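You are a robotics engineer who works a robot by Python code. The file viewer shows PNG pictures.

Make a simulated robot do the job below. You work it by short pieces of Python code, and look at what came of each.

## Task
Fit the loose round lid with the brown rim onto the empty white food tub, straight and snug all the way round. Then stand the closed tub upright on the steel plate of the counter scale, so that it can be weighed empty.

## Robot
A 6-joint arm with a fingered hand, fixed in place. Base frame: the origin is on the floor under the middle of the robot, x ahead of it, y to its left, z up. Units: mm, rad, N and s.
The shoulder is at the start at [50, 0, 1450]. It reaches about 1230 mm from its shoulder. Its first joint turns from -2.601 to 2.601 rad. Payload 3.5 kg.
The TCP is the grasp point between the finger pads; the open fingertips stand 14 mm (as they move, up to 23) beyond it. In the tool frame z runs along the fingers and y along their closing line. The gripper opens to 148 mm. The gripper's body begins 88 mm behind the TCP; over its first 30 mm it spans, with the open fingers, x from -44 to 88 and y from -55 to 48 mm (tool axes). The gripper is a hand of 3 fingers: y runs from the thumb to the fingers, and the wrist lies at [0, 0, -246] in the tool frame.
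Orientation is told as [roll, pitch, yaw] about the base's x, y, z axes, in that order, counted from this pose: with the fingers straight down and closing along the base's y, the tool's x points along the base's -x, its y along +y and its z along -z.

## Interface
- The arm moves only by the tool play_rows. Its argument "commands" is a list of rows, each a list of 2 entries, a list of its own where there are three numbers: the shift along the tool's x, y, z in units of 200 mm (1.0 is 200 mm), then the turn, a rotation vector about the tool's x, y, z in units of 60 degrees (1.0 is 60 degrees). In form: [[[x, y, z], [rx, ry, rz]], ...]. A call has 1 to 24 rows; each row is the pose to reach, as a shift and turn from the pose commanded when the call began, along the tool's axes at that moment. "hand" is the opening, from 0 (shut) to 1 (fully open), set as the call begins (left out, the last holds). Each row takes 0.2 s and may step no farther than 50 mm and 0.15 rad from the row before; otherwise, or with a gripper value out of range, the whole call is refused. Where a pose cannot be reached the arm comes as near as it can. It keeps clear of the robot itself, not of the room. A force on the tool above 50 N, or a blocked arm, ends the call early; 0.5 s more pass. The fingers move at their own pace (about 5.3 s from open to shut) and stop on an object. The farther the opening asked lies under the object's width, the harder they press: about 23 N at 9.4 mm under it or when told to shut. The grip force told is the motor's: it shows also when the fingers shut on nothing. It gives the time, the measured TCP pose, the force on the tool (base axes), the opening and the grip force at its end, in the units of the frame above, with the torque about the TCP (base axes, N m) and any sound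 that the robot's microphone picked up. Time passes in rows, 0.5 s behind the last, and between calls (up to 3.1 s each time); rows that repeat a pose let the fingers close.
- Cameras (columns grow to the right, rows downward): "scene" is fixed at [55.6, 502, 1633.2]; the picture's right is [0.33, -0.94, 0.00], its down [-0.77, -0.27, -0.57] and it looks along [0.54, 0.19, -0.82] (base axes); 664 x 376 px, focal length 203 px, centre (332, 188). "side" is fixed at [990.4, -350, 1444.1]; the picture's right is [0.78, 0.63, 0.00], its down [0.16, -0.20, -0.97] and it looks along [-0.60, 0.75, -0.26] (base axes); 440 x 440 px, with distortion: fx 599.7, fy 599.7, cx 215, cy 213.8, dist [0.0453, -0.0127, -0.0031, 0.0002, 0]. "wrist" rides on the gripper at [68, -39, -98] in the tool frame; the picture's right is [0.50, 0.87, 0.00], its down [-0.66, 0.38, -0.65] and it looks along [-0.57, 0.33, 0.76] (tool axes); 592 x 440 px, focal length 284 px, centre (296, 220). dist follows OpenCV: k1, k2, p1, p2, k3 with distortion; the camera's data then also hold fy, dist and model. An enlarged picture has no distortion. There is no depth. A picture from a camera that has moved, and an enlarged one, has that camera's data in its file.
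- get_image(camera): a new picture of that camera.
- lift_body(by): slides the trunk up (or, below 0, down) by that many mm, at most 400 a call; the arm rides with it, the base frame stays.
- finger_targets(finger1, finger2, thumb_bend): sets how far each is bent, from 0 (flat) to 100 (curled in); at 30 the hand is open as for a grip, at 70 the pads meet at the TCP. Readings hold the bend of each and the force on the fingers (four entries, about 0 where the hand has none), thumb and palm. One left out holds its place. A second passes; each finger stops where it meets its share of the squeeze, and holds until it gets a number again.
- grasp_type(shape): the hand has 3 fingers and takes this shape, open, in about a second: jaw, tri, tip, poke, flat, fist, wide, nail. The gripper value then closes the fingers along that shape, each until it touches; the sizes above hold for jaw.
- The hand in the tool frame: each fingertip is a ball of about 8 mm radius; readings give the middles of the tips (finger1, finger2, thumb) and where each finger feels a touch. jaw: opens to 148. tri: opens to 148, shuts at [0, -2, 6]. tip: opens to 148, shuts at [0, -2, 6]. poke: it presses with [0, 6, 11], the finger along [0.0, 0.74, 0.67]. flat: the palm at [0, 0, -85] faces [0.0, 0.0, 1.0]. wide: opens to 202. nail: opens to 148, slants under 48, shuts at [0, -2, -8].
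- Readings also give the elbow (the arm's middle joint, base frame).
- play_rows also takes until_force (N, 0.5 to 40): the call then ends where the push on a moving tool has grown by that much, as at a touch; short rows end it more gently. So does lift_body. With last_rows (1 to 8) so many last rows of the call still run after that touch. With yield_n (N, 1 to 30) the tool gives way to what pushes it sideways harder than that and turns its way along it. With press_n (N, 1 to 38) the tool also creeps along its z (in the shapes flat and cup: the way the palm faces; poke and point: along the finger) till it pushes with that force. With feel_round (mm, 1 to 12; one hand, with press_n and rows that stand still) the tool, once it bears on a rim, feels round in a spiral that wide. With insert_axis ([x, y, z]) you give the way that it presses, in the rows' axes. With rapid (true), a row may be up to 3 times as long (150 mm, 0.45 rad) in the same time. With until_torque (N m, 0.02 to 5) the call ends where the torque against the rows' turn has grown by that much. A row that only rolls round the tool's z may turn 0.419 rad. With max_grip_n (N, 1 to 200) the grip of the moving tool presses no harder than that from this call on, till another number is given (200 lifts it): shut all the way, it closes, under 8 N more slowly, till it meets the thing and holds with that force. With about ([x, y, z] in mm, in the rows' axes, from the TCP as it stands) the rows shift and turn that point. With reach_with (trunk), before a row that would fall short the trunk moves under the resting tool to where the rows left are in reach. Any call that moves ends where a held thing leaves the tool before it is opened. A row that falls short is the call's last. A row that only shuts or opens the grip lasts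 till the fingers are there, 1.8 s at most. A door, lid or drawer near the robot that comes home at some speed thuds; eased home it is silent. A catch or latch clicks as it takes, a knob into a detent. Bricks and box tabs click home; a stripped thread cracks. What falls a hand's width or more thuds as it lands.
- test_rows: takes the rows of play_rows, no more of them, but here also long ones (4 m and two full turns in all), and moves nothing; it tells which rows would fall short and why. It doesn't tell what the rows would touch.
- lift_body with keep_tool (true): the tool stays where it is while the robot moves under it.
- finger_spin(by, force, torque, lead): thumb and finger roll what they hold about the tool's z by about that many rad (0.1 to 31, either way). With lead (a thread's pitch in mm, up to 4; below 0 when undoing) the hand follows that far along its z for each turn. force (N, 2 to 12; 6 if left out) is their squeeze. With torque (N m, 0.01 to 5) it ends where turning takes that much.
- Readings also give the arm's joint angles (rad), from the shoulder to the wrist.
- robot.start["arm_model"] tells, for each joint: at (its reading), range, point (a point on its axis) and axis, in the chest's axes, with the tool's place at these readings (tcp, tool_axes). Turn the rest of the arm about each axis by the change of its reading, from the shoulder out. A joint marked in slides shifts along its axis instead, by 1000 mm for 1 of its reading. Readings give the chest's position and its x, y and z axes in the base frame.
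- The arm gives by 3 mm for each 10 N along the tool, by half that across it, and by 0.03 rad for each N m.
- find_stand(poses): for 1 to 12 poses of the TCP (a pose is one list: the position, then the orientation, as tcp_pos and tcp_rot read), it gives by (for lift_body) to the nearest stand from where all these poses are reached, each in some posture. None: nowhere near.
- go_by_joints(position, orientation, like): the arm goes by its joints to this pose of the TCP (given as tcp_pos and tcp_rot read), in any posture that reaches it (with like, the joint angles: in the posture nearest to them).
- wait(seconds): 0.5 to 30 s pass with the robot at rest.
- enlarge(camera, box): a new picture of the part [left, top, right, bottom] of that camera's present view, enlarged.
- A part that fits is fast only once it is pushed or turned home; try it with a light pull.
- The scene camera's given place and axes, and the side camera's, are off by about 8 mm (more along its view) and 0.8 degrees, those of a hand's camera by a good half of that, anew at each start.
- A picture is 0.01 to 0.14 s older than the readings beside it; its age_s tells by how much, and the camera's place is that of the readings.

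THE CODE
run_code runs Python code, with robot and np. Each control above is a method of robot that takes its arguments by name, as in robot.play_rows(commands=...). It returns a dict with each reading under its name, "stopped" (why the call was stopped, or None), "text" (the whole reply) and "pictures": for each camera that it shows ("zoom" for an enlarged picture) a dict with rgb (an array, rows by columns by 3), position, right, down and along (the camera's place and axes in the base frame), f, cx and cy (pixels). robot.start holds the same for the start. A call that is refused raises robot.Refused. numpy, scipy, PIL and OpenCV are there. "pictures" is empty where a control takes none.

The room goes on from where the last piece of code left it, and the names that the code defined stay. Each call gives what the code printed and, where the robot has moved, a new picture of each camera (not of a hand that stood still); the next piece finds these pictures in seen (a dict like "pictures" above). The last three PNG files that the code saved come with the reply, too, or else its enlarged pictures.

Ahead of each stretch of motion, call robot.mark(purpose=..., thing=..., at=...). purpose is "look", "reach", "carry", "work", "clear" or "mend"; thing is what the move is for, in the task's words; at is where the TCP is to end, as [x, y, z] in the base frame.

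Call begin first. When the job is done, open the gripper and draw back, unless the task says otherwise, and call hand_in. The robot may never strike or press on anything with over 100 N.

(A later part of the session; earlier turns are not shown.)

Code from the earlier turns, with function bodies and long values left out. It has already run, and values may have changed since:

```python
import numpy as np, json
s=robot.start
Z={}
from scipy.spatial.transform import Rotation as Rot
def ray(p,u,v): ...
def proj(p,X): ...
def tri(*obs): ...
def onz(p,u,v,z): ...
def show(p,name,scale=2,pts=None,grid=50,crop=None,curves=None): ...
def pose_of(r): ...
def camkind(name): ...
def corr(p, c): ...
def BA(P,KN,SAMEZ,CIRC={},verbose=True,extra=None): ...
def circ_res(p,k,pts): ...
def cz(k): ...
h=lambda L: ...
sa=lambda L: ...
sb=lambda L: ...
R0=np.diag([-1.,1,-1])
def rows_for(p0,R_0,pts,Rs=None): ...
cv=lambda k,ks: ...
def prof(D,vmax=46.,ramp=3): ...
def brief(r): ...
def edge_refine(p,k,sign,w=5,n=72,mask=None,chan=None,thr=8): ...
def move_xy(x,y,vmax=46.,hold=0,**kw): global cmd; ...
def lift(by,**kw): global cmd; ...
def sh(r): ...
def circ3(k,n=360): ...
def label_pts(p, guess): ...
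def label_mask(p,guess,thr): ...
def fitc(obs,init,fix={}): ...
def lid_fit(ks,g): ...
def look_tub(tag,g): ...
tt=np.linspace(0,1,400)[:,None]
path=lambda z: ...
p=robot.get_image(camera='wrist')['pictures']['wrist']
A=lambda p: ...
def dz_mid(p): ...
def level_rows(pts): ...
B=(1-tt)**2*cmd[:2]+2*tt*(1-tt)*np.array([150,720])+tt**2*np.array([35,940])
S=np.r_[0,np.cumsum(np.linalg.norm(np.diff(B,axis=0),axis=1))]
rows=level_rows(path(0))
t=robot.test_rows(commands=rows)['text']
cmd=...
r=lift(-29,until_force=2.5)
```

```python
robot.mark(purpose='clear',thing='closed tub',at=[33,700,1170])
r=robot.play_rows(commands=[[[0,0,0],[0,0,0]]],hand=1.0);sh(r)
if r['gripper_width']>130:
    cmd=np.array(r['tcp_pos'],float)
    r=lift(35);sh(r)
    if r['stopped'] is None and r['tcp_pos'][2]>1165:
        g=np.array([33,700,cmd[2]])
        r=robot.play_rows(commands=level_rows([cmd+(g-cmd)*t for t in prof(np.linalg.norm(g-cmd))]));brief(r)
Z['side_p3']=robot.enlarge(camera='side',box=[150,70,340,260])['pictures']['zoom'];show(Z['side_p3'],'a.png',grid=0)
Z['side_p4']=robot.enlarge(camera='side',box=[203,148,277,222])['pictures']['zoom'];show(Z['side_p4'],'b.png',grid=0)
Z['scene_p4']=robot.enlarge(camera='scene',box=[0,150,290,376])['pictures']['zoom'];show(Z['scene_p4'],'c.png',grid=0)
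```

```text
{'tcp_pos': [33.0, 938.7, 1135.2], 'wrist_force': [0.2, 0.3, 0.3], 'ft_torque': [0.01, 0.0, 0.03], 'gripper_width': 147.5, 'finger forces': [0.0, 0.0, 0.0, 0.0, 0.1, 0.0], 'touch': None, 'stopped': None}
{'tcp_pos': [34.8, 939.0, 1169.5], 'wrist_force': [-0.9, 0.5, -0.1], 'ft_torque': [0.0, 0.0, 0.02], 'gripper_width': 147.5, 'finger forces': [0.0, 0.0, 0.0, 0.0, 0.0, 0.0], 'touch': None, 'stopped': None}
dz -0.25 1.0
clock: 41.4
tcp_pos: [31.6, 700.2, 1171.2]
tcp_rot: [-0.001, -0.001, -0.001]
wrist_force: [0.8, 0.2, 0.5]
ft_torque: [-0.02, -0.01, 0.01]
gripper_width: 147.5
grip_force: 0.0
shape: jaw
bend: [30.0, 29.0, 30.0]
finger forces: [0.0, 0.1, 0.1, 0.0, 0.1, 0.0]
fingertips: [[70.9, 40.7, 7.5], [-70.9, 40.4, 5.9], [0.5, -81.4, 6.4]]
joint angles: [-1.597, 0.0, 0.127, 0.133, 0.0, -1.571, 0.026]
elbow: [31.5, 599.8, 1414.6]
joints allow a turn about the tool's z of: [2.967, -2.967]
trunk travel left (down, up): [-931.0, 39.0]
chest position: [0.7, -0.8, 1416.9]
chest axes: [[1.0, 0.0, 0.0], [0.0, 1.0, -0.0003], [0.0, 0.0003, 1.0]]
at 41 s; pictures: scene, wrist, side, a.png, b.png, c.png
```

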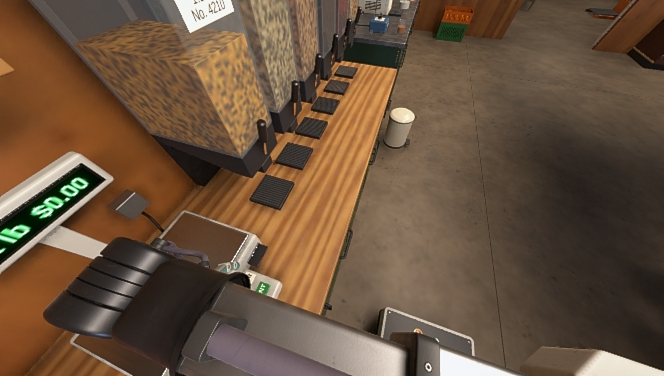

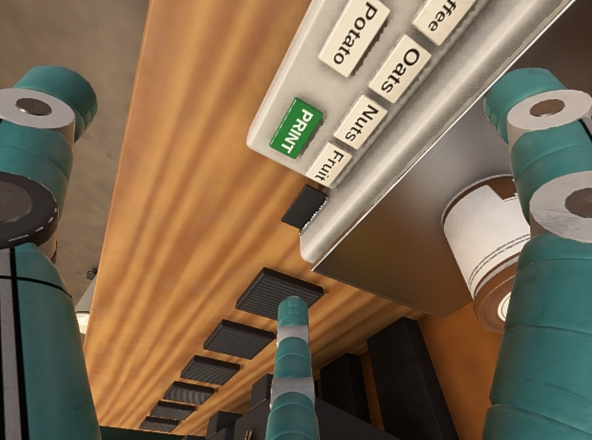

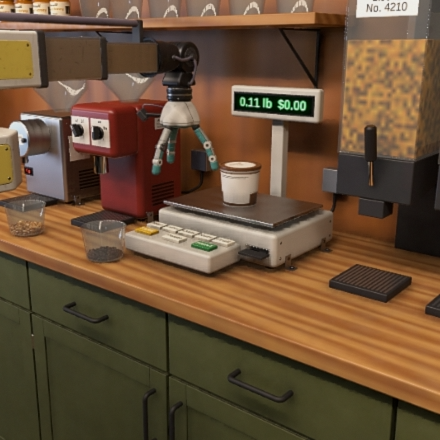

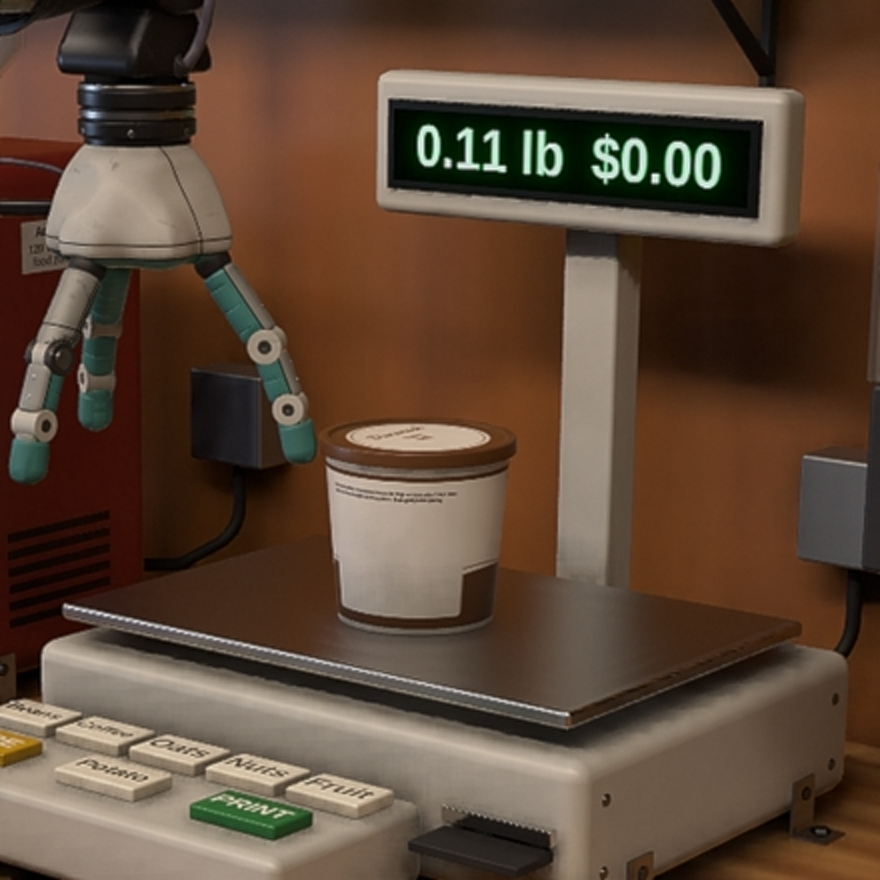

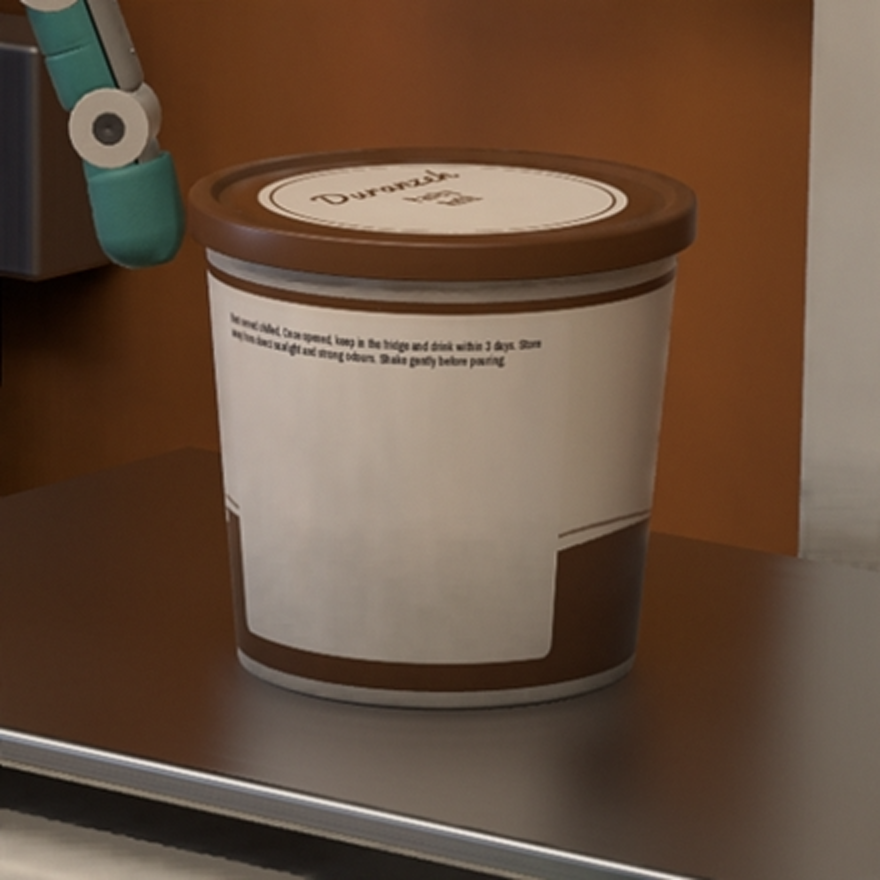

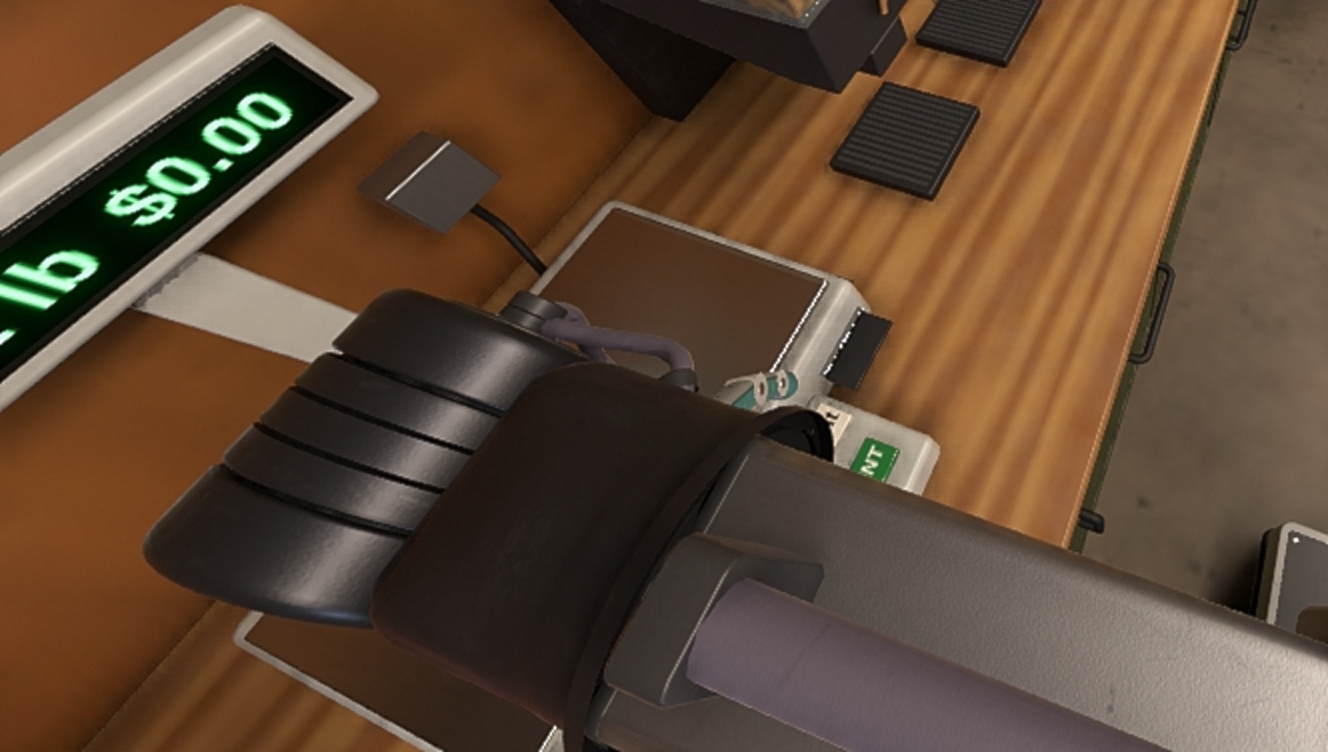

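Request:
hand_in()

```text
Handed in.
```

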